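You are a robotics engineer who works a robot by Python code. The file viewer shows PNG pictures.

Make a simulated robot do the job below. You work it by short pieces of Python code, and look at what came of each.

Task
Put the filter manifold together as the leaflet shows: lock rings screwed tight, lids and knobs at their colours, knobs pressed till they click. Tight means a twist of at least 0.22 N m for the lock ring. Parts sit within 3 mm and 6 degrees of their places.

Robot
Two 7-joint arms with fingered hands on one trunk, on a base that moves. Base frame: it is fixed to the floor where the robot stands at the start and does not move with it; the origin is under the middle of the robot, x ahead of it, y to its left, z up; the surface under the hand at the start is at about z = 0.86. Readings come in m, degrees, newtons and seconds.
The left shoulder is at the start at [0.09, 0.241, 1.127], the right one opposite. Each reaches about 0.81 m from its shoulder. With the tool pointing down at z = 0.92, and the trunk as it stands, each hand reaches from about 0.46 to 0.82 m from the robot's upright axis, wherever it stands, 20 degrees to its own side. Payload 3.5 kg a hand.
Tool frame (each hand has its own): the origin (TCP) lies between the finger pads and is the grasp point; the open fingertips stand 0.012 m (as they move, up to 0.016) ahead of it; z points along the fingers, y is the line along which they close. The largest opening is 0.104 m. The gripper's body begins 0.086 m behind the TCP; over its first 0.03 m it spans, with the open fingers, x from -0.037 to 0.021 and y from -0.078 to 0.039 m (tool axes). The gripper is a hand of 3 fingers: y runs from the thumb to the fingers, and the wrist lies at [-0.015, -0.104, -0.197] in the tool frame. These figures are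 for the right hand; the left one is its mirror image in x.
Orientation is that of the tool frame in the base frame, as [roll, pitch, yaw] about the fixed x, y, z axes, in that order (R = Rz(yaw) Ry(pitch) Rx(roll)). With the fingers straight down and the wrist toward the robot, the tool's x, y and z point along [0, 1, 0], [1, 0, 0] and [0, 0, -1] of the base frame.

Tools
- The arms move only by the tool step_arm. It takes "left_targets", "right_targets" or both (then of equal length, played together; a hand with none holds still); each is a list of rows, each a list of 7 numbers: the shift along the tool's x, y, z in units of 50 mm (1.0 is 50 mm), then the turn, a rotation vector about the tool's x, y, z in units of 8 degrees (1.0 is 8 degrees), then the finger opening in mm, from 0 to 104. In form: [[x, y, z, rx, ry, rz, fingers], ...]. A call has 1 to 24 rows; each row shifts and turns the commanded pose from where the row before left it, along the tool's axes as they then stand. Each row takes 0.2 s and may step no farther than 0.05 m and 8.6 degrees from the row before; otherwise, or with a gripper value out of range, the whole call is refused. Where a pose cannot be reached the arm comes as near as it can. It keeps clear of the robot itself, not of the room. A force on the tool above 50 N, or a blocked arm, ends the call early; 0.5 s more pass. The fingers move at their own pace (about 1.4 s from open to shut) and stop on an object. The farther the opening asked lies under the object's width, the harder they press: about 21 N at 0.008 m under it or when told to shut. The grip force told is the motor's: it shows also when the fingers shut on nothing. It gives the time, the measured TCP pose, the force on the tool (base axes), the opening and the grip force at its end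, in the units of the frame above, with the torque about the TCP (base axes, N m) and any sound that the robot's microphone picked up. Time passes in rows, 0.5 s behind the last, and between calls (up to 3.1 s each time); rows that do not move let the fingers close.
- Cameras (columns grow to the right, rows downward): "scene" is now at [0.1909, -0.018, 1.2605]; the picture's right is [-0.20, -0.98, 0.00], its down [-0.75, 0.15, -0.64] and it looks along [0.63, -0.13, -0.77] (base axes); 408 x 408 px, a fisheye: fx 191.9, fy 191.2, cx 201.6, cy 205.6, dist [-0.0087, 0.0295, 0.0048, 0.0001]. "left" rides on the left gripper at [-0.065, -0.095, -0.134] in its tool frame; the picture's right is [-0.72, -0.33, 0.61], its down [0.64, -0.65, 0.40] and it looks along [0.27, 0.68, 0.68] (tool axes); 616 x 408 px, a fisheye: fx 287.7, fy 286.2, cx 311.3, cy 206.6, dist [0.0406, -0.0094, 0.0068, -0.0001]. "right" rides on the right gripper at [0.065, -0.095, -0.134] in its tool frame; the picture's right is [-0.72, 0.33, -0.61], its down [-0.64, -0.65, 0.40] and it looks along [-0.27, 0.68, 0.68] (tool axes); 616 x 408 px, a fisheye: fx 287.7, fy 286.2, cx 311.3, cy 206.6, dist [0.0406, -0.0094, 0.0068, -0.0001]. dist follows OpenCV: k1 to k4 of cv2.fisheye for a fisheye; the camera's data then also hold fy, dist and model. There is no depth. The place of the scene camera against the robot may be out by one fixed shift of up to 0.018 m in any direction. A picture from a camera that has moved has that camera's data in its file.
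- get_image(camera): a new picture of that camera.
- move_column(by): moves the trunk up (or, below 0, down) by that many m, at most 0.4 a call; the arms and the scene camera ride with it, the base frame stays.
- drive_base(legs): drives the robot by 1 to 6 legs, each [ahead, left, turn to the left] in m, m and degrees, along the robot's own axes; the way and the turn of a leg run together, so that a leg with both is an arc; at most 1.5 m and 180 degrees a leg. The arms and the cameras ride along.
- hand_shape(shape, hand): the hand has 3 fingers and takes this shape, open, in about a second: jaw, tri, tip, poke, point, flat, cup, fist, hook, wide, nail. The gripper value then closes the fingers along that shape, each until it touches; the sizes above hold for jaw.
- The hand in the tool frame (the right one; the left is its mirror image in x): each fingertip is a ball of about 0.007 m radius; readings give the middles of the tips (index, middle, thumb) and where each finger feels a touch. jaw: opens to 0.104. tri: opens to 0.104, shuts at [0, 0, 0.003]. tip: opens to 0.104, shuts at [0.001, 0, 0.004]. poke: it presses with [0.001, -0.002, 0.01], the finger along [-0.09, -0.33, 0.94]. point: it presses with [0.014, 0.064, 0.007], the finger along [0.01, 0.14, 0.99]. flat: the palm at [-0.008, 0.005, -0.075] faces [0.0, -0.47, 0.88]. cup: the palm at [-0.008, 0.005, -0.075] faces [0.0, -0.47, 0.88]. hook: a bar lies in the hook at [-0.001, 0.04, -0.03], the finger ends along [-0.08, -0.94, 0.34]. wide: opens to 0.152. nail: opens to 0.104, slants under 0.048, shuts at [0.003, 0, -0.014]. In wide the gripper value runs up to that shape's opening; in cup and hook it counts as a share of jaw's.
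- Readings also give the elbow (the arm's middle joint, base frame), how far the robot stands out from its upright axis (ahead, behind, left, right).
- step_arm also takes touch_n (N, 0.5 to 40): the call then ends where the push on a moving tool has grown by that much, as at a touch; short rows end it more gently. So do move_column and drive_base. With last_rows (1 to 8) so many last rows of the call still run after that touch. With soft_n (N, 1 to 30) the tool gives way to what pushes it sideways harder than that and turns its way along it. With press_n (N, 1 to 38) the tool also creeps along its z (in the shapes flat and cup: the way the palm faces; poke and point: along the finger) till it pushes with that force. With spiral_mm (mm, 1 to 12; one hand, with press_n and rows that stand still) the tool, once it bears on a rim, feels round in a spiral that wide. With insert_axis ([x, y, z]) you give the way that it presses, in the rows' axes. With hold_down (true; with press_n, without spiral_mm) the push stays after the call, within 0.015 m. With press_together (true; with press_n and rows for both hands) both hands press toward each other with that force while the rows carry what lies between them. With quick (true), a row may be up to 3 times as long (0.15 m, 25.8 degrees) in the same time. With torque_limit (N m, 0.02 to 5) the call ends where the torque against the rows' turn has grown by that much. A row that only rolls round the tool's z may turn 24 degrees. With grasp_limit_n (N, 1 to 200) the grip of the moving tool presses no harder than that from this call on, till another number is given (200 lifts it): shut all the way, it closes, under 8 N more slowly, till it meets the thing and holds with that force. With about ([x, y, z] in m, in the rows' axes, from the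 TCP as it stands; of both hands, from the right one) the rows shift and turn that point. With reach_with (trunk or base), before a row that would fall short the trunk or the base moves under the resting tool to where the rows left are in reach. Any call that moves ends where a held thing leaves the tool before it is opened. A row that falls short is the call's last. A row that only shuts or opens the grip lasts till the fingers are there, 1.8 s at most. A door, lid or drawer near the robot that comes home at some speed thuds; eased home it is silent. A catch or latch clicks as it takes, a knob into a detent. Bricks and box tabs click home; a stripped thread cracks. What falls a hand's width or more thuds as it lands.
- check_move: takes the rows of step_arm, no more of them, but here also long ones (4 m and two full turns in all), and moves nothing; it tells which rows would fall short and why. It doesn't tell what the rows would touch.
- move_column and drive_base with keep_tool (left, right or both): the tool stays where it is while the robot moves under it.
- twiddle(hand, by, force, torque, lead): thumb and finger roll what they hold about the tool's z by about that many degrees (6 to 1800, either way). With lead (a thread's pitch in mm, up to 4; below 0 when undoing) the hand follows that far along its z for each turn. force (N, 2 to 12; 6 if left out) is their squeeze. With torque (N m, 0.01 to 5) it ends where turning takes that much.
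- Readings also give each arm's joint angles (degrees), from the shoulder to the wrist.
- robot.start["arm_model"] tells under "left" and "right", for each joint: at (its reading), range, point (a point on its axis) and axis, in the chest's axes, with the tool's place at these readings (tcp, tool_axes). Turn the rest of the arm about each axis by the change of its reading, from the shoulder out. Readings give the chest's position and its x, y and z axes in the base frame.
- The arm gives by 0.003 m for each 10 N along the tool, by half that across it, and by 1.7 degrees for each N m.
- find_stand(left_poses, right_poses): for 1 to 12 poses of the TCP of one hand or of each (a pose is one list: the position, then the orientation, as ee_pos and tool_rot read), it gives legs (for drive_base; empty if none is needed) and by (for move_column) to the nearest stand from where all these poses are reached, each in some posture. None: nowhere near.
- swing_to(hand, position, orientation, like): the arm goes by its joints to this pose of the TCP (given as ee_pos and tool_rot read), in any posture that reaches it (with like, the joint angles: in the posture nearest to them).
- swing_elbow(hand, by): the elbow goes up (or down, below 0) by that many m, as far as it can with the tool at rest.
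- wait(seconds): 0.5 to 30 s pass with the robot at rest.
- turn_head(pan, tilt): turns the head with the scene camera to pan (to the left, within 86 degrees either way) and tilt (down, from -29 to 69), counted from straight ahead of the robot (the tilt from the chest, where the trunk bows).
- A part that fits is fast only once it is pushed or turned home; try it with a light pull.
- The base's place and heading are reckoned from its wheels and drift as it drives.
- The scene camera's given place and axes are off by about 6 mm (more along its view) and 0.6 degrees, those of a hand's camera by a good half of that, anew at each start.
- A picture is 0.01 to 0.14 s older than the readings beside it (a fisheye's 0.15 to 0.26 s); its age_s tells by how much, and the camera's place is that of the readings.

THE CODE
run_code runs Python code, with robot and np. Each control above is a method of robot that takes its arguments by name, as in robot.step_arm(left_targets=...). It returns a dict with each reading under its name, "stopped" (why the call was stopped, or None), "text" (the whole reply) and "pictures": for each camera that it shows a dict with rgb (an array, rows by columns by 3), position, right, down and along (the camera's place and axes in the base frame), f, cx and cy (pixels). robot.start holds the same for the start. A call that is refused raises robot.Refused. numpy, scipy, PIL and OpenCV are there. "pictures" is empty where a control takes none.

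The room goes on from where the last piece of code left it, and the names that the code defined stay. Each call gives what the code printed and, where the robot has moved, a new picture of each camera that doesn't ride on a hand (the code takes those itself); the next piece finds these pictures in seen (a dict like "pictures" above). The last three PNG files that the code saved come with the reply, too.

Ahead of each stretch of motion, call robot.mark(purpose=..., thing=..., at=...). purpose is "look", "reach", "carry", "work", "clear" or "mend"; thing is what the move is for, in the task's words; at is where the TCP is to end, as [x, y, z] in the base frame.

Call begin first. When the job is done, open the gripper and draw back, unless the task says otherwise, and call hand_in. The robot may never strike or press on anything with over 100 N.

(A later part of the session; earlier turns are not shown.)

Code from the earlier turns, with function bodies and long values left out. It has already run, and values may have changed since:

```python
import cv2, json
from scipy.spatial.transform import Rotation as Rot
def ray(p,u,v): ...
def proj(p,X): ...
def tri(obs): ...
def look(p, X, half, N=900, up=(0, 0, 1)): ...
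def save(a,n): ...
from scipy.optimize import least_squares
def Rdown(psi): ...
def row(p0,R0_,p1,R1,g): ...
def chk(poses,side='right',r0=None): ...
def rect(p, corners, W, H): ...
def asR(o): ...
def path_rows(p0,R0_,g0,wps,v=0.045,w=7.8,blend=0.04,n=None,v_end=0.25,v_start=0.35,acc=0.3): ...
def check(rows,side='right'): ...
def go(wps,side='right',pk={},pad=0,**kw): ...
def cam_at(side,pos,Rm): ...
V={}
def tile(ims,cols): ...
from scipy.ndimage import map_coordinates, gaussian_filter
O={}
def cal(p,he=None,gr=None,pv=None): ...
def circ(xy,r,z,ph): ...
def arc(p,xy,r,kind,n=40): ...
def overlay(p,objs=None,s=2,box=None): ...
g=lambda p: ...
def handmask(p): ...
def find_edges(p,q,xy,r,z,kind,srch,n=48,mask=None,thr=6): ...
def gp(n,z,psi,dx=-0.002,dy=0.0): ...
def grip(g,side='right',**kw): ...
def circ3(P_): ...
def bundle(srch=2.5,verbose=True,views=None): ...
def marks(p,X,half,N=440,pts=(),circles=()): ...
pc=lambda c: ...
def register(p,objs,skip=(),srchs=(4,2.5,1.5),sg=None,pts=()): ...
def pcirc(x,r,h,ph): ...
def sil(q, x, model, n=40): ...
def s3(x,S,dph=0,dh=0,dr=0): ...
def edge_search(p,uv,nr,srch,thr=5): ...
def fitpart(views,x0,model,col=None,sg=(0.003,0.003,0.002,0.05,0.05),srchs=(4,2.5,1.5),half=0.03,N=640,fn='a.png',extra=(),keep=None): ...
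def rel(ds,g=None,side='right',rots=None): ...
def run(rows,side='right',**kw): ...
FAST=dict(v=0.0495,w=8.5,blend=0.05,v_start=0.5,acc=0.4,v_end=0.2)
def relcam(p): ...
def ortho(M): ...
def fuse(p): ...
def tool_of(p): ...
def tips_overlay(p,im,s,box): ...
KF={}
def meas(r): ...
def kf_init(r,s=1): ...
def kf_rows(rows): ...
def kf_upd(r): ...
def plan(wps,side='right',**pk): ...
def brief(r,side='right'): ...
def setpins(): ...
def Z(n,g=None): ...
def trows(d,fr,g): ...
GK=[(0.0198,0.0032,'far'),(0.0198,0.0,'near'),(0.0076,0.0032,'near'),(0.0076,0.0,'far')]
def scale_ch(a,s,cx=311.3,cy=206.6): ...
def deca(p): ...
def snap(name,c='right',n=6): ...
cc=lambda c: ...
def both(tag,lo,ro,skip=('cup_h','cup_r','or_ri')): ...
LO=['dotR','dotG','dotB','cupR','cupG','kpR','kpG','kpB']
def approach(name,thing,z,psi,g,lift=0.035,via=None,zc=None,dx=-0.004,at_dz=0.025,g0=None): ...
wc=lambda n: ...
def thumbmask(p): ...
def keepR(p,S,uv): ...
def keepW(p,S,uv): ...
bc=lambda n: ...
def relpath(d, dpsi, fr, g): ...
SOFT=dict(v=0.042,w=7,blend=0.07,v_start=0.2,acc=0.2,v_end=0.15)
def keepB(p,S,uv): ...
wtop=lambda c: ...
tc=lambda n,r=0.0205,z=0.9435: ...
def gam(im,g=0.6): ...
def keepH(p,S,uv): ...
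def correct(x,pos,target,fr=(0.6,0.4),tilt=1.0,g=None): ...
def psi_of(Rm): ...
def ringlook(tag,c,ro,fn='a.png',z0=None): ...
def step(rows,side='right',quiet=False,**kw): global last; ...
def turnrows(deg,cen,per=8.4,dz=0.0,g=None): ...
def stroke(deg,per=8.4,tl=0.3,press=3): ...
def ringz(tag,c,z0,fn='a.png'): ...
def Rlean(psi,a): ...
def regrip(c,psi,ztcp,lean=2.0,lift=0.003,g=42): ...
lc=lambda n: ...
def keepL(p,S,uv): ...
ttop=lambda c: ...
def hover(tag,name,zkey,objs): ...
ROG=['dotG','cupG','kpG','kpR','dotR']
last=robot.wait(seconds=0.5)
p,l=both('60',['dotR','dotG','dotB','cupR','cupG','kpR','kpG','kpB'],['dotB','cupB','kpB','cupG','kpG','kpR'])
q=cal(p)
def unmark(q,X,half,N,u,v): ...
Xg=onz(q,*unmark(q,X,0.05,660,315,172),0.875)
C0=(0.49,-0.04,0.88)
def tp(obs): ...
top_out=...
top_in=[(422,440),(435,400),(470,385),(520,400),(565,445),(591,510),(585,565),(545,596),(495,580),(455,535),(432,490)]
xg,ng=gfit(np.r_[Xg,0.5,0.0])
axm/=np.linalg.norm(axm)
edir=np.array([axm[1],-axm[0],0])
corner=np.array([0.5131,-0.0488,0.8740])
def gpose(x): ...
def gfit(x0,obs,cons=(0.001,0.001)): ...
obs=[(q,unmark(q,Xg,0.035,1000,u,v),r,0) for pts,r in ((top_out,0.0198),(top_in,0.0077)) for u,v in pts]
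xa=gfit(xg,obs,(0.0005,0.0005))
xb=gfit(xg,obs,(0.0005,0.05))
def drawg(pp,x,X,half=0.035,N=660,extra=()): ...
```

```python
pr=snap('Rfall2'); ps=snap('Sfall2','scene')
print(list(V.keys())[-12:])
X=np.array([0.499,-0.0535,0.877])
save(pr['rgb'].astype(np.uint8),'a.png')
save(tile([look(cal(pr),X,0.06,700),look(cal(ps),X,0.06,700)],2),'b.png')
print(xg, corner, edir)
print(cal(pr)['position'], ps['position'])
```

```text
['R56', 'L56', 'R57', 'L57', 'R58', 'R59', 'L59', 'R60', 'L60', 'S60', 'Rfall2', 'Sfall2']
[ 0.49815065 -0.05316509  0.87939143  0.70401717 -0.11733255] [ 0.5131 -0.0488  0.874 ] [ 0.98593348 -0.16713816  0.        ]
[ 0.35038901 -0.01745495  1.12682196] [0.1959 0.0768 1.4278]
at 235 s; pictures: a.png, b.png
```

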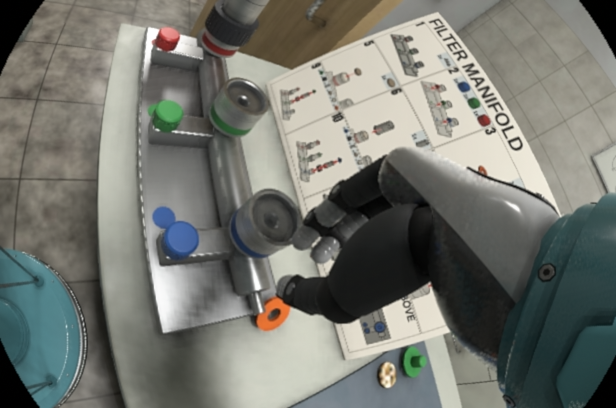

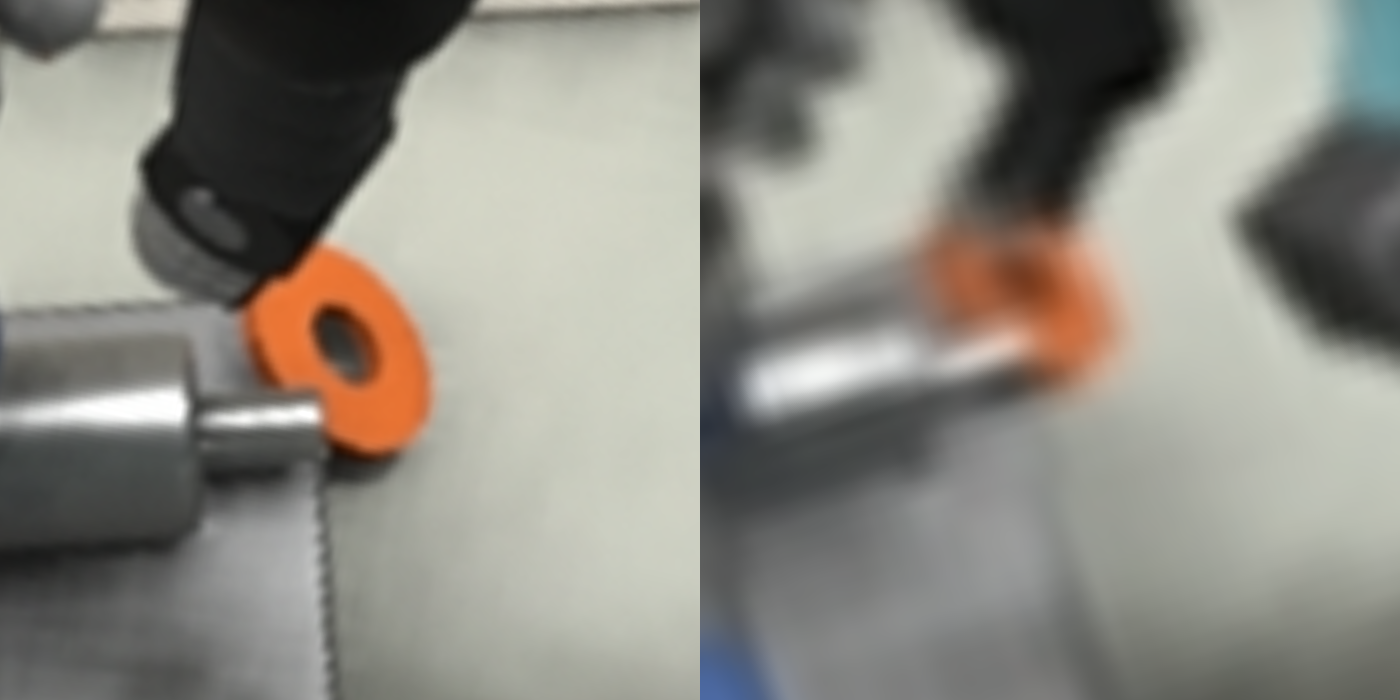

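```python
def Rtilt(n,beta):
    n=np.asarray(n,float); n=n/np.linalg.norm(n)
    h=np.cross([0,0,1],n); h/=np.linalg.norm(h)      # horizontal diameter, far direction
    u=np.cross(n,h)                                  # uphill
    if u[2]<0: u=-u
    y=np.cos(np.radians(beta))*h+np.sin(np.radians(beta))*u
    z=-n; x=np.cross(y,z); return np.stack([x,y,z],1)
t_=np.radians(37); az=np.radians(-99.6)
n0=np.array([np.sin(t_)*np.cos(az),np.sin(t_)*np.sin(az),np.cos(t_)])
Rg=Rtilt(n0,20); print(Rg.round(3), Rot.from_matrix(Rg).as_euler('xyz',degrees=True))
c0=np.array([0.499,-0.0535,0.877])
tg=c0-Rg@[-0.002,0,0.0015]
hv=tg+n0*0.035
wps=[(hv+n0*0.055,Rg,54),(hv,Rg,54)]
rows,ps_=plan(wps,**FAST); print(len(rows))
print(robot.check_move(right_targets=rows+trows([0,0,35],[0.5,0.5],54))['text'])
for p_,R_ in ps_: print(np.round(p_,3), 'idx',np.round(p_+R_@[0.006,0.035,0.004],3),'wrist',np.round(p_+R_@[-0.015,-0.104,-0.197],3))
print({k:v for k,v in last.items() if 'elbow' in k or 'tip' in k})
```

```text
[[-0.212  0.972  0.1  ]
 [ 0.797  0.113  0.593]
 [ 0.566  0.206 -0.799]] [165.5476413  -34.43848777 104.90065723]
9
every row is in reach
right fingertips at the last pose, as now bent (base frame): [[0.518, -0.043, 0.883], [0.521, -0.057, 0.874], [0.479, -0.053, 0.872]]
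[ 0.467 -0.025  0.986] idx [ 0.493 -0.001  0.983] wrist [ 0.39  -0.105  1.18 ]
[ 0.471 -0.038  0.981] idx [ 0.498 -0.016  0.98 ] wrist [ 0.389 -0.132  1.166]
[ 0.475 -0.053  0.974] idx [ 0.504 -0.032  0.976] wrist [ 0.386 -0.16   1.149]
[ 0.479 -0.068  0.968] idx [ 0.509 -0.049  0.971] wrist [ 0.383 -0.187  1.131]
[ 0.483 -0.083  0.961] idx [ 0.514 -0.067  0.967] wrist [ 0.379 -0.211  1.112]
[ 0.486 -0.094  0.955] idx [ 0.519 -0.081  0.962] wrist [ 0.374 -0.231  1.091]
[ 0.491 -0.093  0.935] idx [ 0.524 -0.082  0.943] wrist [ 0.374 -0.234  1.063]
[ 0.494 -0.079  0.914] idx [ 0.527 -0.068  0.922] wrist [ 0.376 -0.219  1.042]
[ 0.495 -0.074  0.907] idx [ 0.528 -0.062  0.915] wrist [ 0.377 -0.214  1.035]
{'left_fingertips': [[-0.0062, 0.0577, 0.0032], [0.011, 0.059, 0.0041], [0.0002, -0.0594, 0.002]], 'left_elbow': [0.1203, 0.595, 1.1905], 'right_fingertips': [[0.0061, 0.0202, 0.0044], [-0.0107, 0.0194, 0.0039], [-0.0001, -0.0202, 0.0033]], 'right_elbow': [0.3588, -0.3663, 1.2258]}
at 235 s; pictures: scene
```

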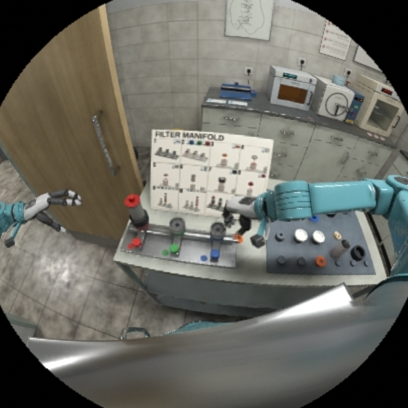

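```python
robot.mark(purpose='mend',thing='fallen orange gasket',at=tg.tolist())
run(rows+Z(2,54))
print(last['right_elbow'])
ph=snap('R61'); ps=snap('S61','scene')
save(ph['rgb'].astype(np.uint8),'a.png')
save(tile([look(cal(ph),c0,0.045,800),look(cal(ps),c0,0.08,800)],2),'b.png')
```

```text
t=236.9 right p=[0.4951, -0.073, 0.9066] rpy=[165.4, -34.4, 105.0] F=[0.15, -0.24, -0.11] M=[-0.01, -0.02, -0.02] w=0.0515 gf=0.1 stop=None
    {"right joints allow a turn about the tool's z of": [140.0, -10.0]} touch None q [33.1, 70.8, -77.7, 117.6, -31.1, -23.0, 134.1]
    off cmd [-0.3  0.5 -0.5] [ 0.   -0.15  0.04]
[0.261, -0.4164, 1.1871]
at 237 s; pictures: scene, a.png, b.png
```

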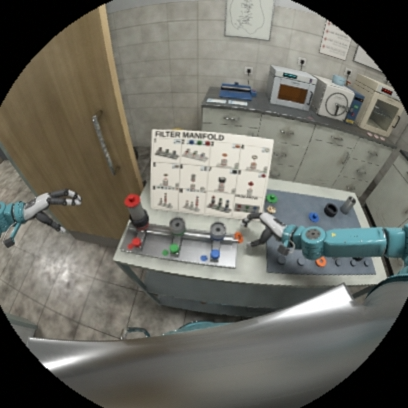

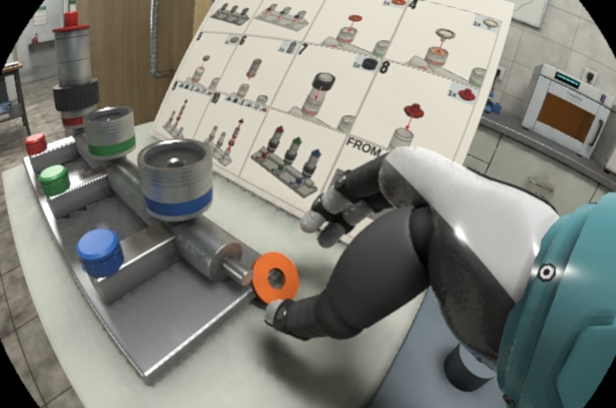

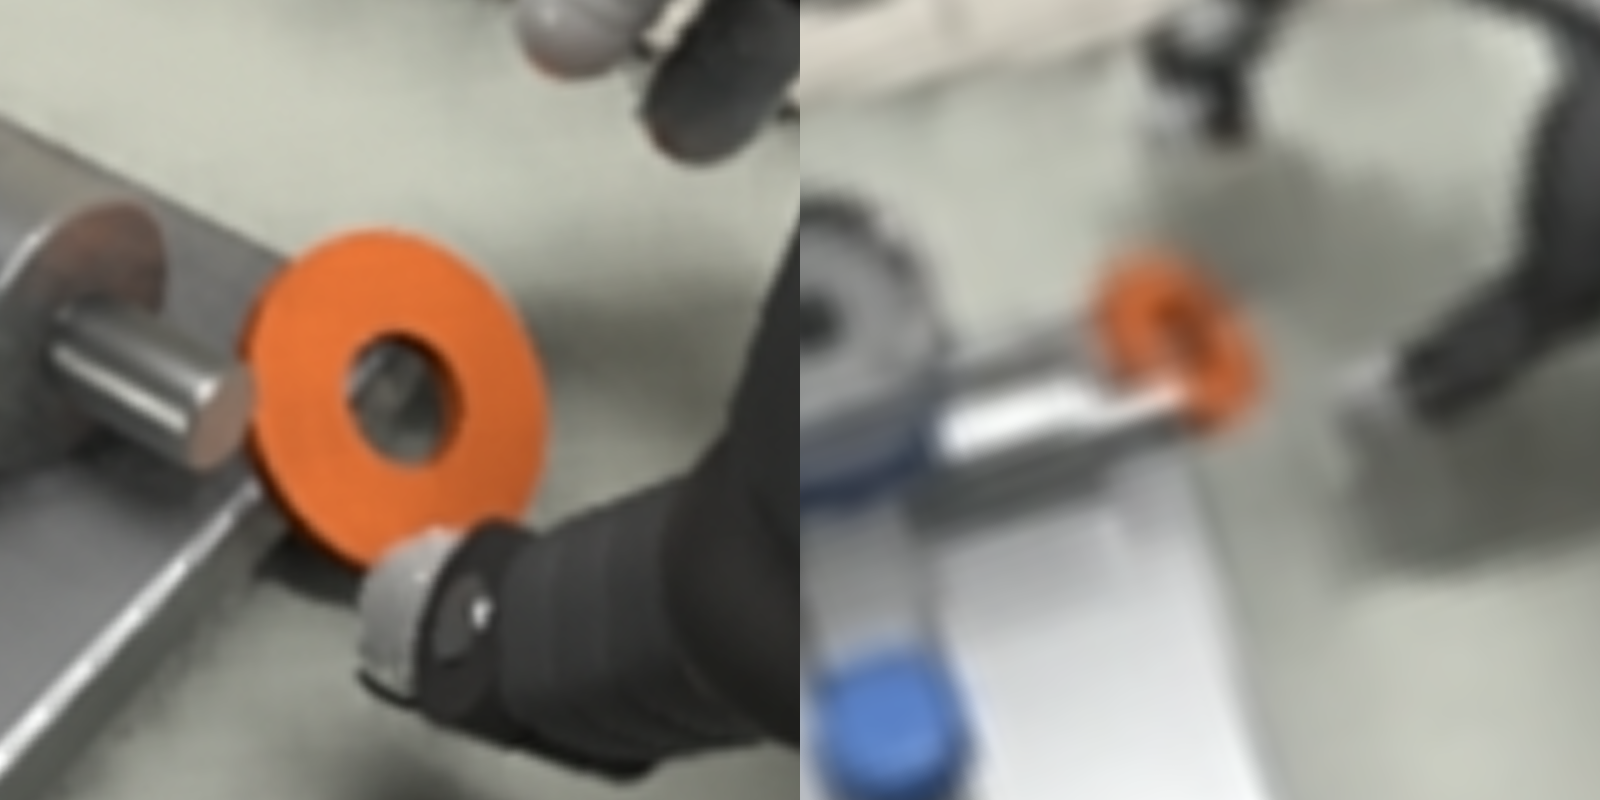

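```python
print(GK, [n for n in O if not O[n].get('gone')], ROG, LO)
ph=V['R61']; pr=V['Rfall2']
register(ph,['cupB','cupG','kpB','kpG'],skip=('cup_h','cup_r','or_ri'),srchs=(5,3,1.5))
register(pr,['cupB','cupG','kpB','kpG','dotB'],skip=('cup_h','cup_r','or_ri'),srchs=(5,3,1.5))
save(overlay(ph,['cupB','cupG','kpB','kpG']),'b.png')
x0=np.r_[c0,np.radians(37)*0.986,-np.radians(37)*0.167]
xf=fitpart([ph,pr],x0,GK[:2],'O',sg=(0.004,0.004,0.004,0.15,0.15),srchs=(7,4,2.5,1.5),half=0.035,N=750)
print(gpose(xf))
```

```text
[(0.0198, 0.0032, 'far'), (0.0198, 0.0, 'near'), (0.0076, 0.0032, 'near'), (0.0076, 0.0, 'far')] ['or3', 'wh2', 'wh3', 'lidG', 'lidB', 'br1', 'br3', 'ring2', 'tube3', 'dotB', 'dotG', 'ring3', 'tube1', 'cupB', 'cupG', 'cupR', 'dotR', 'pinB', 'pinG', 'pinR', 'kpR', 'kpG', 'kpB'] ['dotG', 'cupG', 'kpG', 'kpR', 'dotR'] ['dotR', 'dotG', 'dotB', 'cupR', 'cupG', 'kpR', 'kpG', 'kpB']
reg right 136 0.22 [ 0.6  0.1 -0.6  0.6  1.2 -0.5]
reg right 167 0.23 [-0.  -0.3 -0.3  0.4  2.1 -0.4]
fit [ 0.5013 -0.0514  0.8729] tilt [38.8 -4.7] sd [0.4 0.2 0.5] [0.7 1.4] [23, 25]
(array([ 0.50130811, -0.05142749,  0.872854  ]), array([-0.07621816, -0.62577512,  0.77627076]))
at 237 s; pictures: b.png, a.png
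```

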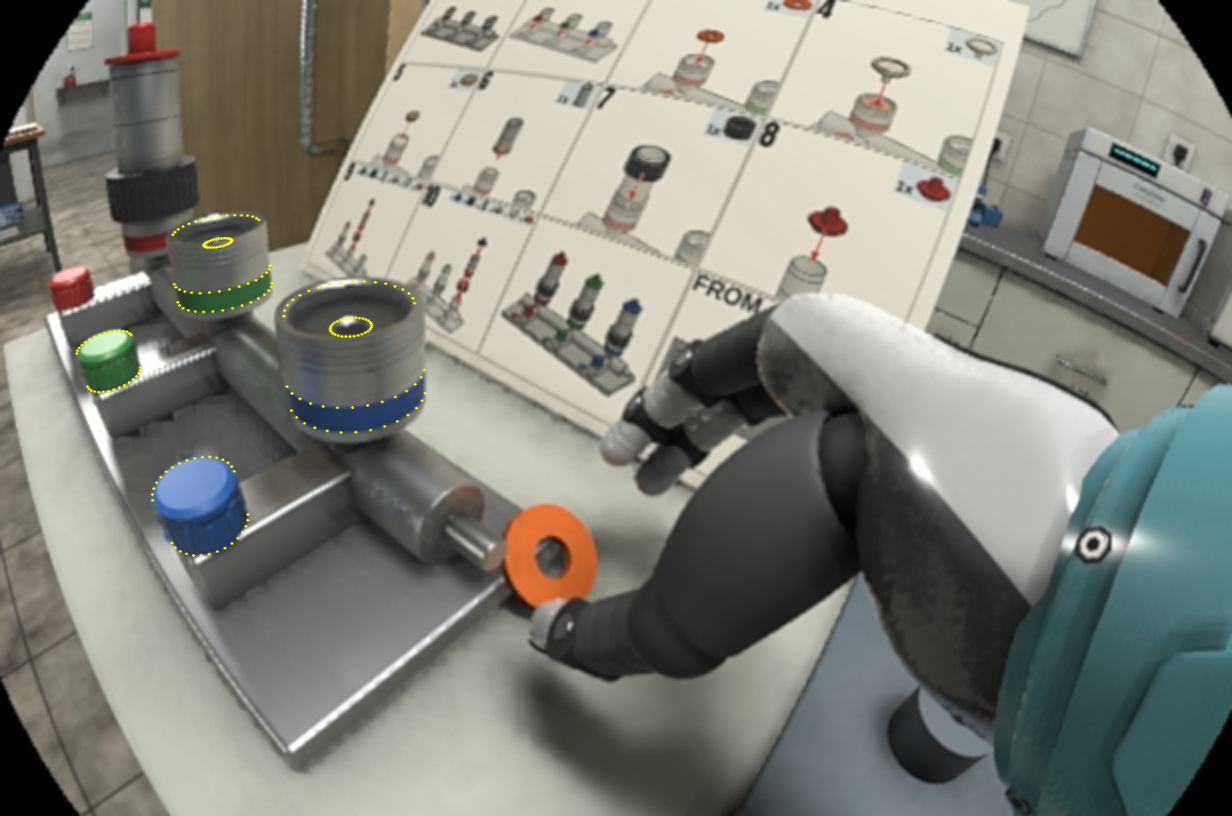

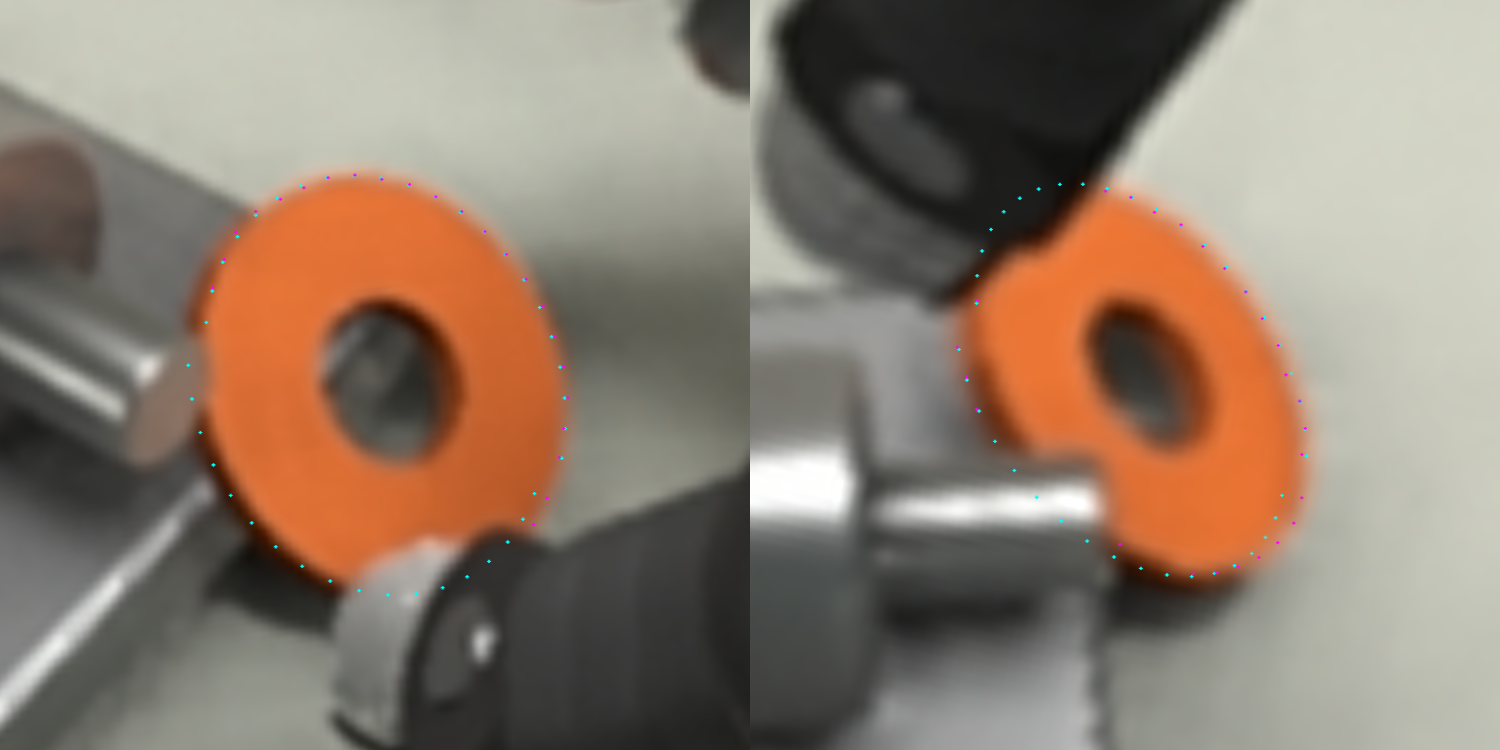

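```python
def topfit(views,x0,srchs=(5,3,2,1.5)):
    x=np.array(x0,float)
    for s in srchs:
        ob=[]
        for p in views:
            q=cal(p); c,n=gpose(x); Rm=Rot.from_rotvec([x[3],x[4],0]).as_matrix()
            dl=Rm.T@(q['position']-c); a=np.arctan2(dl[1],dl[0])
            S=[]
            for phi in np.linspace(0,2*np.pi,72,endpoint=False):
                far=np.cos(phi-a)<0
                S.append((0.0198,0 if far else -0.0032,phi,0))
                if int(phi*100)%2==0: S.append((0.0076,-0.0032 if far else 0,phi,0))
            S=np.array(S); uv=proj(q,s3(x,S)); t=proj(q,s3(x,S,dph=0.01))-uv
            nr=np.stack([t[:,1],-t[:,0]],1); nr/=np.linalg.norm(nr,axis=1)[:,None]
            nr*=np.sign(((proj(q,s3(x,S,dr=1e-4))-uv)*nr).sum(1))[:,None]
            nr[S[:,0]<0.01]*=-1
            # chroma edge: redness ratio
            ss=np.arange(-s-1,s+1.01,0.2); P_=uv[:,None]+nr[:,None]*ss[None,:,None]
            im=p['rgbf']; v=np.stack([map_coordinates(im[...,k],[P_[...,1],P_[...,0]],order=1) for k in range(3)],-1)
            ch=v[...,0]-v[...,2]
            top=(S[:,1]==0)
            e=[];ok=[]
            for i in range(len(S)):
                hi=ch[i,:6].max(); lo=ch[i,-4:].mean(); good=hi>110 and lo<35 and top[i]
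                k=np.where(ch[i]>(hi+lo)/2)[0]
                if not good or not len(k) or k[-1]>=len(ss)-1: ok.append(False); e.append(uv[i]); continue
                k=k[-1]; o=ss[k]+0.2*(ch[i,k]-(hi+lo)/2)/(ch[i,k]-ch[i,k+1]); e.append(uv[i]+nr[i]*o); ok.append(True)
            # near outer edge of the top face: bright to dark orange
            S2=np.array([(0.0198,0,phi,0) for phi in a+np.linspace(-1.1,1.1,20)]+[(0.0076,0,phi,0) for phi in a+np.pi+np.linspace(-0.9,0.9,8)])
            uv2=proj(q,s3(x,S2)); t=proj(q,s3(x,S2,dph=0.01))-uv2; n2=np.stack([t[:,1],-t[:,0]],1); n2/=np.linalg.norm(n2,axis=1)[:,None]
            n2*=np.sign(((proj(q,s3(x,S2,dr=1e-4))-uv2)*n2).sum(1))[:,None]; n2[S2[:,0]<0.01]*=-1
            e2,ok2,ci,co=edge_search(p,uv2,n2,min(s,2.5)); ok2&=(ci[:,0]>190)&(ci[:,0]-ci[:,2]>120)&(co[:,0]<150)&(co[:,0]-co[:,2]>15)
            ok=np.array(ok); ob.append((q,np.r_[S[ok],S2[ok2]],np.r_[np.array(e)[ok],e2[ok2]],np.r_[nr[ok],n2[ok2]]))
        def f(y):
            e=np.concatenate([((proj(q,s3(y,S))-u)*nr).sum(1)/0.4 for q,S,u,nr in ob])
            return np.r_[np.sign(e)*np.sqrt(np.log1p(e*e))*0.7,(y-x0)/[0.005,0.005,0.005,0.2,0.2]]
        so=least_squares(f,x,x_scale=[1e-3]*3+[0.03]*2); x=so.x
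    c,n=gpose(x); print(c.round(4),n.round(3),np.degrees(np.arccos(n[2])).round(1),np.degrees(np.arctan2(n[1],n[0])).round(1),[len(o[1]) for o in ob],'low',(c[2]-0.0198*np.hypot(n[0],n[1])-0.0032*n[2]).round(4))
    return x
xt0=xf.copy(); xt0[:3]+=0.0032*gpose(xf)[1]
xt=topfit([ph,pr],xt0)
save(tile([drawg(ph,xt,xt[:3],0.035,750),drawg(pr,xt,xt[:3],0.035,750)],2),'a.png')
Xc=np.array([0.42,-0.035,0.87])
save(tile([gam(look(cal(ph),Xc,0.06,800)) if 0 else look(cal(ph),Xc,0.06,800),look(cal(pr),Xc,0.06,800)],2),'b.png')
```

```text
[ 0.5003 -0.0535  0.8755] [-0.119 -0.647  0.753] 41.1 -100.4 [73, 65] low 0.86
at 237 s; pictures: a.png, b.png
```

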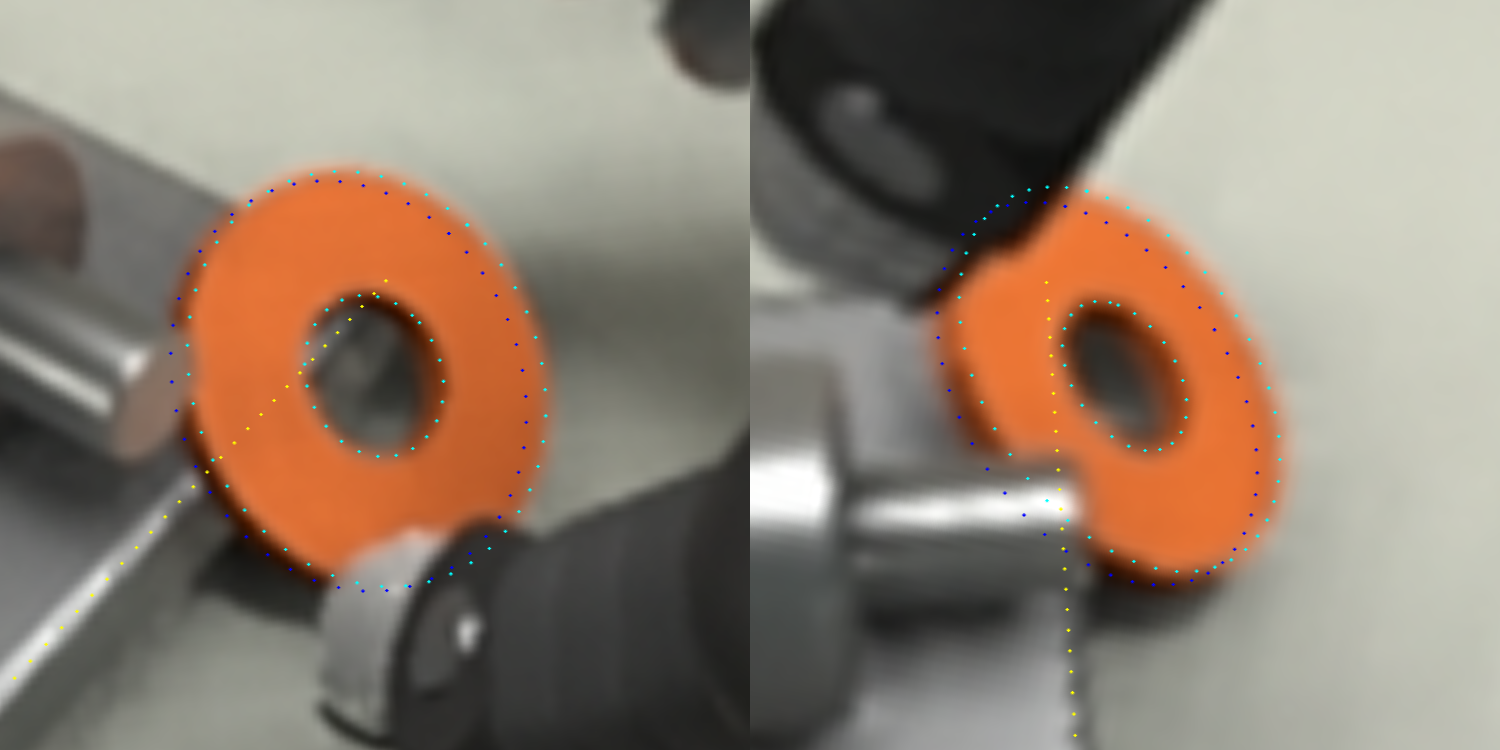

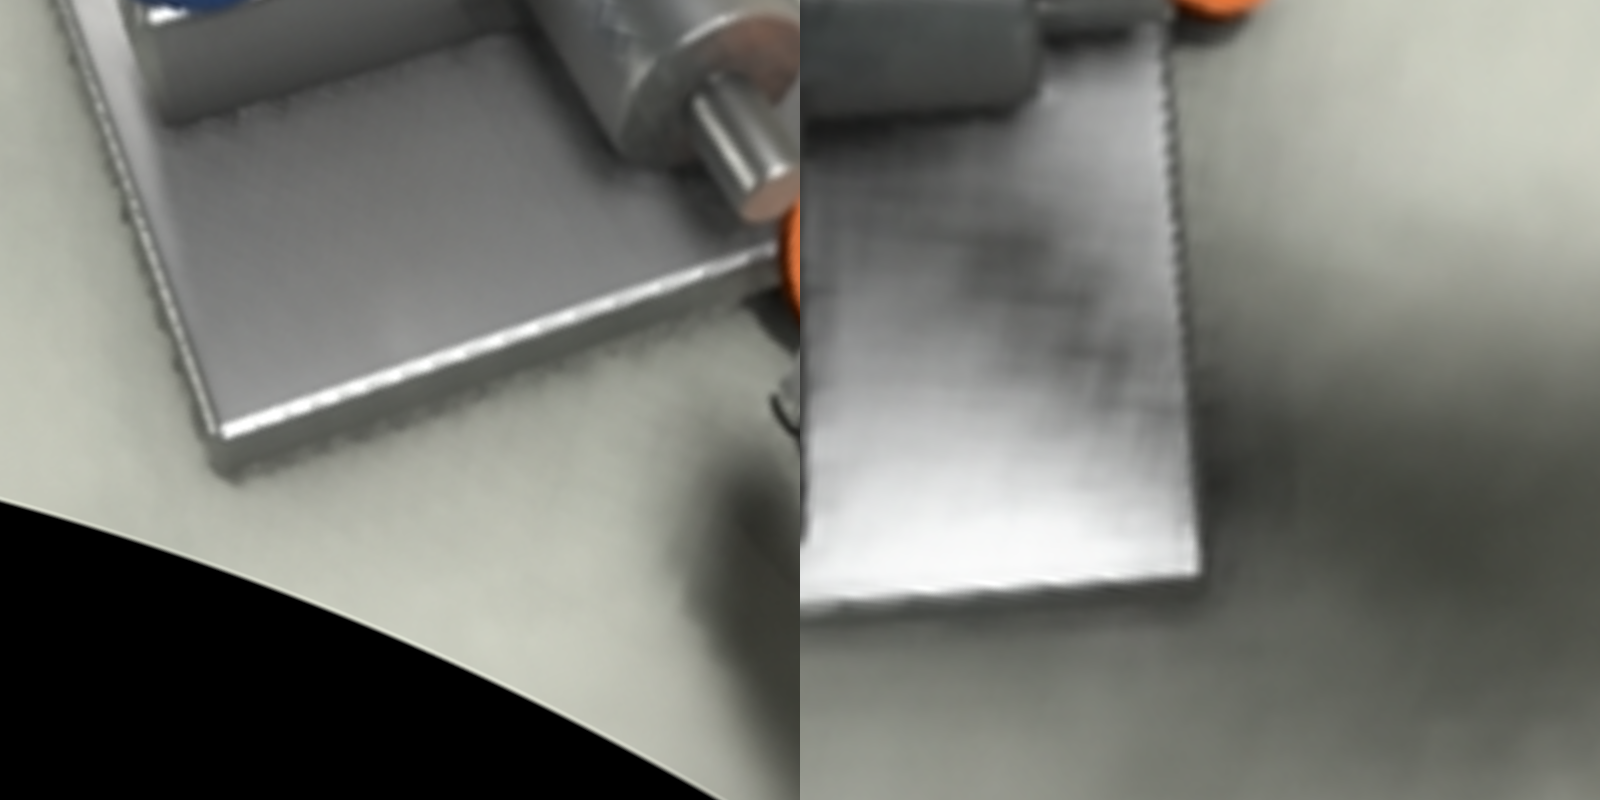

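```python
def tri2(obs):
    A=np.zeros((3,3)); b=np.zeros(3)
    for q,uv in obs:
        d=ray(q,*uv); d=d/np.linalg.norm(d); M=np.eye(3)-np.outer(d,d); A+=M; b+=M@q['position']
    X=np.linalg.solve(A,b); return X,[np.linalg.norm(np.cross(X-q['position'],ray(q,*uv)/np.linalg.norm(ray(q,*uv))))*1000 for q,uv in obs]
qh,qr=cal(ph),cal(pr)
Xn,res=tri2([(qh,unmark(qh,Xc,0.06,800,221,431)),(qr,unmark(qr,Xc,0.06,800,398,574))]); print('near corner',Xn.round(4),res)
# bottom of that corner
d=ray(qh,*unmark(qh,Xc,0.06,800,232,480)); tt=((Xn[:2]-qh['position'][:2])@d[:2])/(d[:2]@d[:2]); print('bottom',(qh['position']+tt*d).round(4))
# edge points on z of the corner
for u,v in [(500,336),(770,252)]:
    d=ray(qh,*unmark(qh,Xc,0.06,800,u,v)); P_=qh['position']+d*(Xn[2]-qh['position'][2])/d[2]; print('edge',P_.round(4))
for u,v in [(385,300),(366,50)]:
    d=ray(qr,*unmark(qr,Xc,0.06,800,u,v)); P_=qr['position']+d*(Xn[2]-qr['position'][2])/d[2]; print('edge r',P_.round(4))
Xz,res=tri2([(qh,unmark(qh,xt[:3],0.035,750,150,400)),(qr,unmark(qr,xt[:3],0.035,750,328,505))]); print('nozzle',Xz.round(4),res)
pos,Rm=tool_of(ph); print(pos.round(4),KF['p'].round(4), last['right_fingertips'])
```

```text
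near corner [ 0.3939 -0.0282  0.8742] [np.float64(0.15471334121638675), np.float64(0.1547133412163754)]
bottom [ 0.3936 -0.0281  0.8578]
edge [ 0.4373 -0.0352  0.8742]
edge [ 0.482  -0.0439  0.8742]
edge r [ 0.4345 -0.0363  0.8742]
edge r [ 0.4752 -0.0432  0.8742]
nozzle [ 0.4776 -0.044   0.8924] [np.float64(0.8331180468217694), np.float64(0.833118046821951)]
[ 0.4953 -0.0723  0.9062] [ 0.4948 -0.0732  0.907 ] [[0.0061, 0.032, 0.0043], [-0.0111, 0.034, 0.0046], [-0.0004, -0.0349, 0.002]]
at 237 s; pictures: none, as the robot has not moved
```

```python
c1,n1=gpose(xt)
Rg=Rtilt(n1,19); tg=c1-Rg@[-0.002,0,0.0013]
pos,Rm=tool_of(ph)
# true pose (pos,Rm) -> target, in 4 rows
sl=Rot.from_matrix(Rg@Rm.T).as_rotvec()
P=[(pos,Rm)]
for dist,f in [(0.024,0.6),(0.012,1.0),(0.004,1.0),(0.0,1.0)]:
    lat=(pos-tg)-n1*((pos-tg)@n1)
    P.append((tg+n1*dist+lat*(1-f),Rot.from_rotvec(sl*f).as_matrix()@Rm))
rows=[row(P[i][0],P[i][1],P[i+1][0],P[i+1][1],52) for i in range(len(P)-1)]
print(np.round(rows,2))
for nm,t in zip(['idx','mid','th'],[[0.006,0.032,0.0043],[-0.011,0.033,0.0046],[0,-0.034,0.002]]): print(nm,(tg+Rg@t).round(4))
robot.mark(purpose='mend',thing='fallen orange gasket',at=tg.tolist())
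run(rows+Z(2,52),touch_n=2.5)
p2=snap('R62'); register(p2,['cupB','cupG','kpB','kpG'],skip=('cup_h','cup_r','or_ri'),srchs=(5,3,1.5))
pos2,Rm2=tool_of(p2); print('gasket in tool',(Rm2.T@(c1-pos2)*1000).round(1),(Rm2.T@n1).round(3), last['right_fingertips'])
tips=[pos2+Rm2@t for t in last['right_fingertips']]
save(drawg(p2,xt,xt[:3],0.05,1000,extra=[np.array(tips)]),'a.png')
```

```text
[[-3.0e-02  0.0e+00  2.1e-01 -1.4e-01  2.8e-01  1.3e-01  5.2e+01]
 [-2.0e-02 -0.0e+00  2.4e-01 -9.0e-02  1.9e-01  8.0e-02  5.2e+01]
 [ 0.0e+00  0.0e+00  1.6e-01  0.0e+00  0.0e+00  0.0e+00  5.2e+01]
 [-0.0e+00 -0.0e+00  8.0e-02  0.0e+00  0.0e+00  0.0e+00  5.2e+01]]
idx [ 0.5303 -0.0432  0.885 ]
mid [ 0.5346 -0.0559  0.8744]
th [ 0.4669 -0.054   0.8689]
t=239.1 right p=[0.5005, -0.0545, 0.879] rpy=[164.0, -38.3, 104.5] F=[-0.35, -0.26, 1.14] M=[-0.01, 0.0, 0.02] w=0.0518 gf=0.1 stop=None
    {"right joints allow a turn about the tool's z of": [150.0, -10.0]} touch [None, None, [-0.0063, -0.036, 0.0107]] q [25.8, 63.9, -71.8, 110.6, -41.6, -21.5, 143.0]
    off cmd [ 0.9 -0.8  1. ] [-0.19 -0.08  0.22]
reg right 136 0.24 [ 1.   0.8 -0.1  0.5  1.3 -1. ]
gasket in tool [-2.5 -1.8  1.9] [-0.001 -0.003 -1.   ] [[0.0061, 0.032, 0.0043], [-0.0111, 0.0338, 0.0036], [0.0002, -0.0331, 0.0025]]
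at 239 s; pictures: scene, a.png
```

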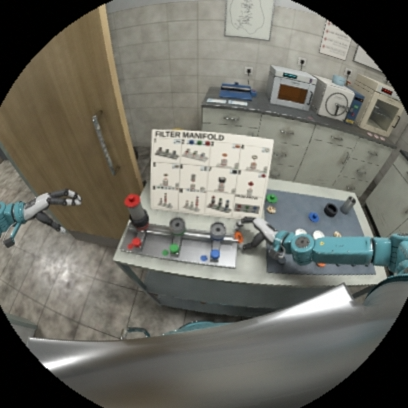

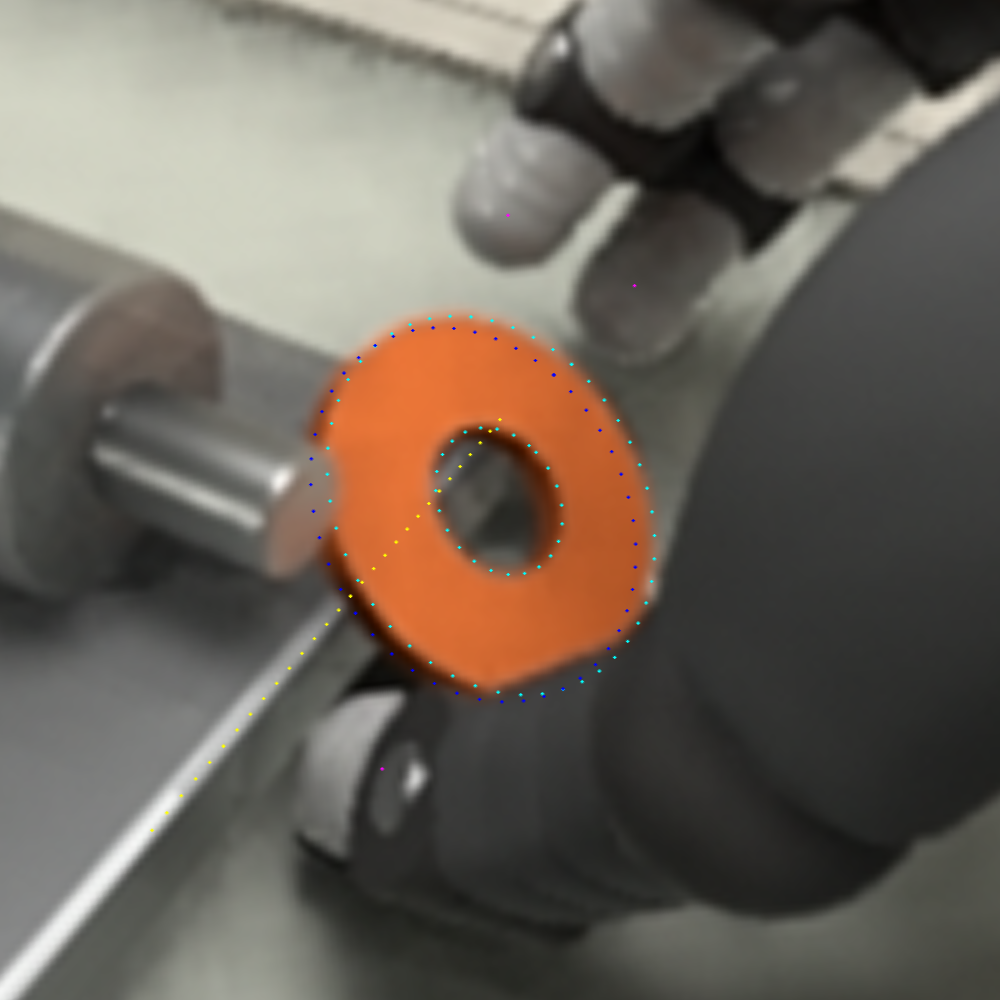

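```python
robot.mark(purpose='mend',thing='fallen orange gasket',at=tg.tolist())
step([[0,0,0,0,0,0,44],[0,-1.0/50,0.5/50,0,0,0,38],[0,0,0,0,0,0,26]]+Z(1,26),grasp_limit_n=8)
p3=snap('R63'); register(p3,['cupB','cupG','kpB','kpG'],skip=('cup_h','cup_r','or_ri'),srchs=(5,3,1.5))
pos3,Rm3=tool_of(p3)
x3=topfit([p3],xt,srchs=(4,2.5,1.5)); c3,n3=gpose(x3)
print('gasket in tool',(Rm3.T@(c3-pos3)*1000).round(1),(Rm3.T@n3).round(3), last['right_fingertips'])
tips=[pos3+Rm3@t for t in last['right_fingertips']]
save(drawg(p3,x3,xt[:3],0.05,1000,extra=[np.array(tips)]),'a.png')
```

```text
t=240.9 right p=[0.4984, -0.0543, 0.8797] rpy=[164.1, -38.3, 104.3] F=[0.04, 0.16, -0.01] M=[-0.01, -0.02, -0.01] w=0.0358 gf=7.7 stop=None
    {"right joints allow a turn about the tool's z of": [150.0, -10.0]} touch [[0.0055, 0.0176, 0.0026], [-0.0099, 0.0191, 0.0037], [-0.0008, -0.018, 0.0031]] q [25.5, 63.9, -71.6, 110.7, -42.0, -21.6, 143.2]
    off cmd [ 0.1 -0.5  1.6] [-0.1  -0.06  0.07]
reg right 133 0.24 [ 0.7  0.2 -0.6 -0.2  1.2 -0.6]
[ 0.4996 -0.0551  0.8747] [-0.106 -0.589  0.801] 36.8 -100.2 [58] low 0.8603
gasket in tool [-3.9 -1.4  1.9] [ 0.068  0.024 -0.997] [[0.0066, 0.0228, 0.0045], [-0.011, 0.0247, 0.003], [0.0007, -0.0242, 0.0017]]
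at 241 s; pictures: scene, a.png
```

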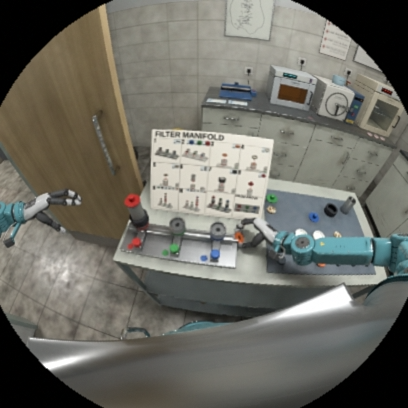

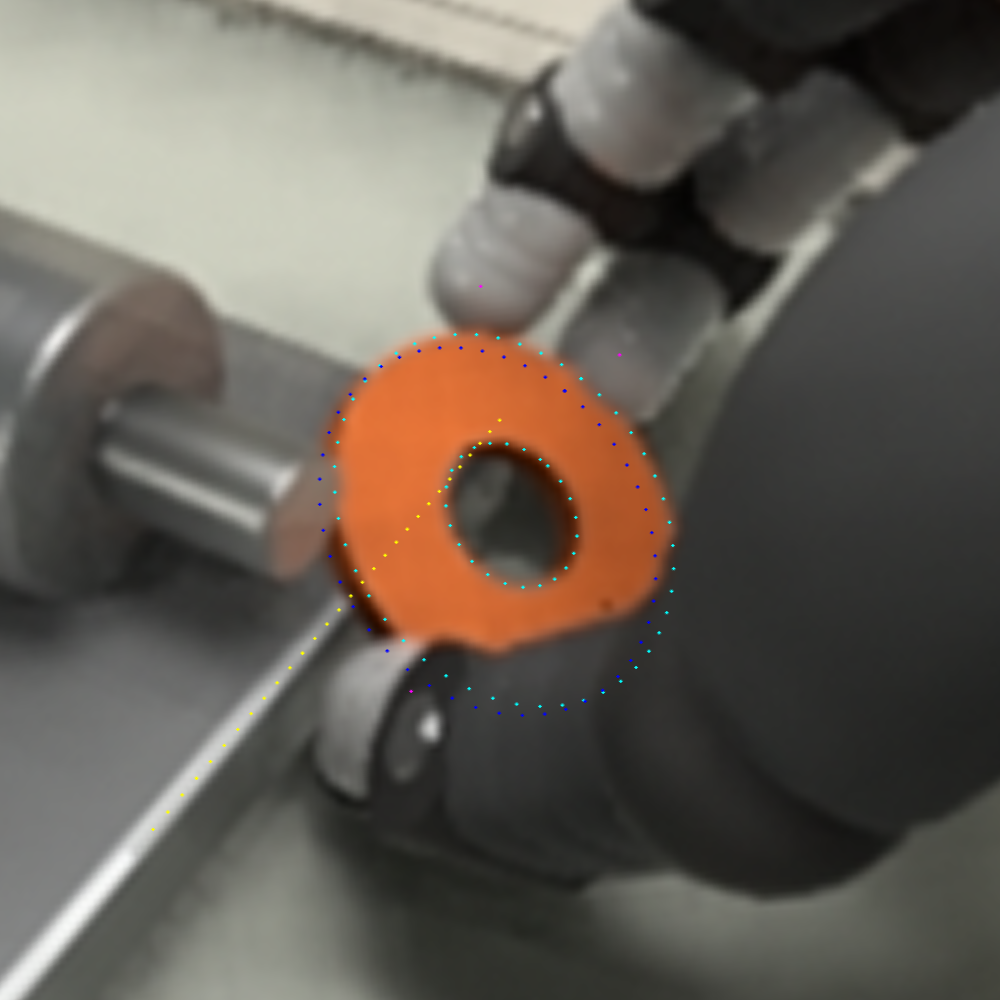

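```python
nin=Rm3.T@n3; cin=Rm3.T@(c3-pos3)
# tool pose that holds the gasket level at psi 35
Rv=Rdown(35); a_=Rv@nin; rv=np.cross(a_,[0,0,1]); Rlev=Rot.from_rotvec(rv*0.8).as_matrix()@Rv
tgt=np.r_[O['cupG']['xy'],0.972]-Rlev@cin
robot.mark(purpose='mend',thing='fallen orange gasket',at=(tgt-[0,0,0.008]).tolist())
step(trows([0,0,-24],[0.15,0.35,0.5],26))
print(last['right_grip_force'] if 'right_grip_force' in last else [k for k in last if 'right' in k])
tk=[k for k in last if k.startswith('right') and 'touch' in k]; print(tk)
T=last[tk[0]]; okg=all(t is not None for t in T) and max(t[2] for t in T)<0.0065
print('grip ok',okg)
if okg:
    p0=KF['p']; Rmid=Rot.from_matrix(np.array([KF['R'],Rlev])).mean([0.65,0.35]).as_matrix()
    wps=[(np.array([0.49,-0.07,0.975]),Rmid,26),(np.array([0.495,0.04,0.998]),Rlev,26),(tgt+[0,-0.01,0.016],Rlev,26),(tgt,Rlev,26)]
    rows,ps_=plan(wps,**SOFT); print(len(rows))
    for p_,R_ in ps_: print(p_.round(3),end='')
    print()
    robot.mark(purpose='carry',thing='orange gasket to the green station',at=(tgt-[0,0,0.008]).tolist())
    run(rows+Z(2,26))
    p,l=both('64',LO,ROG)
    pos,Rm=tool_of(p)
    x0=np.r_[pos+Rm@cin-[0,0,0.0032],0,0]
    x=fitpart([p,l],x0,GK[:2],'O',half=0.035,extra=[(O['cupG']['xy'],0.021,0.955)])
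    print('off cup',((x[:2]-O['cupG']['xy'])*1000).round(1),'in tool',(Rm.T@(x[:3]+[0,0,0.0032]-pos)*1000).round(1))
```

```text
t=242.0 right p=[0.4971, -0.0688, 0.8974] rpy=[164.1, -38.3, 104.4] F=[0.4, -0.4, 0.4] M=[0.03, -0.02, 0.0] w=0.0338 gf=7.9 stop=None
    {"right joints allow a turn about the tool's z of": [130.0, 0.0]} touch [[0.0045, 0.0191, 0.0031], [-0.0099, 0.0193, 0.0043], [-0.001, -0.0194, 0.0031]] q [25.0, 68.2, -70.4, 114.1, -41.2, -20.8, 143.9]
    off cmd [0.6 0.4 0.8] [-0.09  0.    0.15]
['right_ee_pos', 'right_tool_rot', 'right_wrist_force', 'right_moment', 'right_grip_width', 'right_gripper_force', 'right_shape', 'right_fingertips', 'right_touch', 'right_joint angles', 'right_elbow', "right joints allow a turn about the tool's z of"]
['right_touch']
grip ok True
14
[ 0.496 -0.069  0.904][ 0.495 -0.07   0.917][ 0.493 -0.069  0.937][ 0.492 -0.063  0.96 ][ 0.491 -0.048  0.976][ 0.492 -0.029  0.984][ 0.493 -0.004  0.989][0.494 0.02  0.993][0.497 0.048 0.995][0.501 0.086 0.994][0.505 0.115 0.991][0.508 0.137 0.987][0.509 0.148 0.979][0.509 0.151 0.974]
t=245.3 right p=[0.5109, 0.1521, 0.9733] rpy=[179.2, -3.3, 124.8] F=[0.03, 0.21, 0.02] M=[0.02, 0.0, 0.03] w=0.0331 gf=8.1 stop=None
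    {"right joints allow a turn about the tool's z of": [150.0, -40.0]} touch [[0.005, 0.0177, 0.0038], [-0.0096, 0.0187, 0.0036], [-0.0013, -0.0177, 0.0029]] q [78.8, 23.9, -98.3, 106.9, 37.3, -62.4, 73.3]
    off cmd [ 1.3  0.3 -0.3] [-0.12  0.32 -0.24]
reg left 272 0.19 [-0.7  0.6 -0.6  0.6  0.6 -0.9]
reg right 144 0.19 [0.1 0.3 1.  0.4 0.8 1. ]
fit [0.5139 0.1489 0.9672] tilt [ 0.1 -1. ] sd [0.3 0.2 0.3] [1.1 0.7] [19, 27]
off cup [3.7 1.4] in tool [-5.5  0.8  3.5]
at 245 s; pictures: scene, a.png
```

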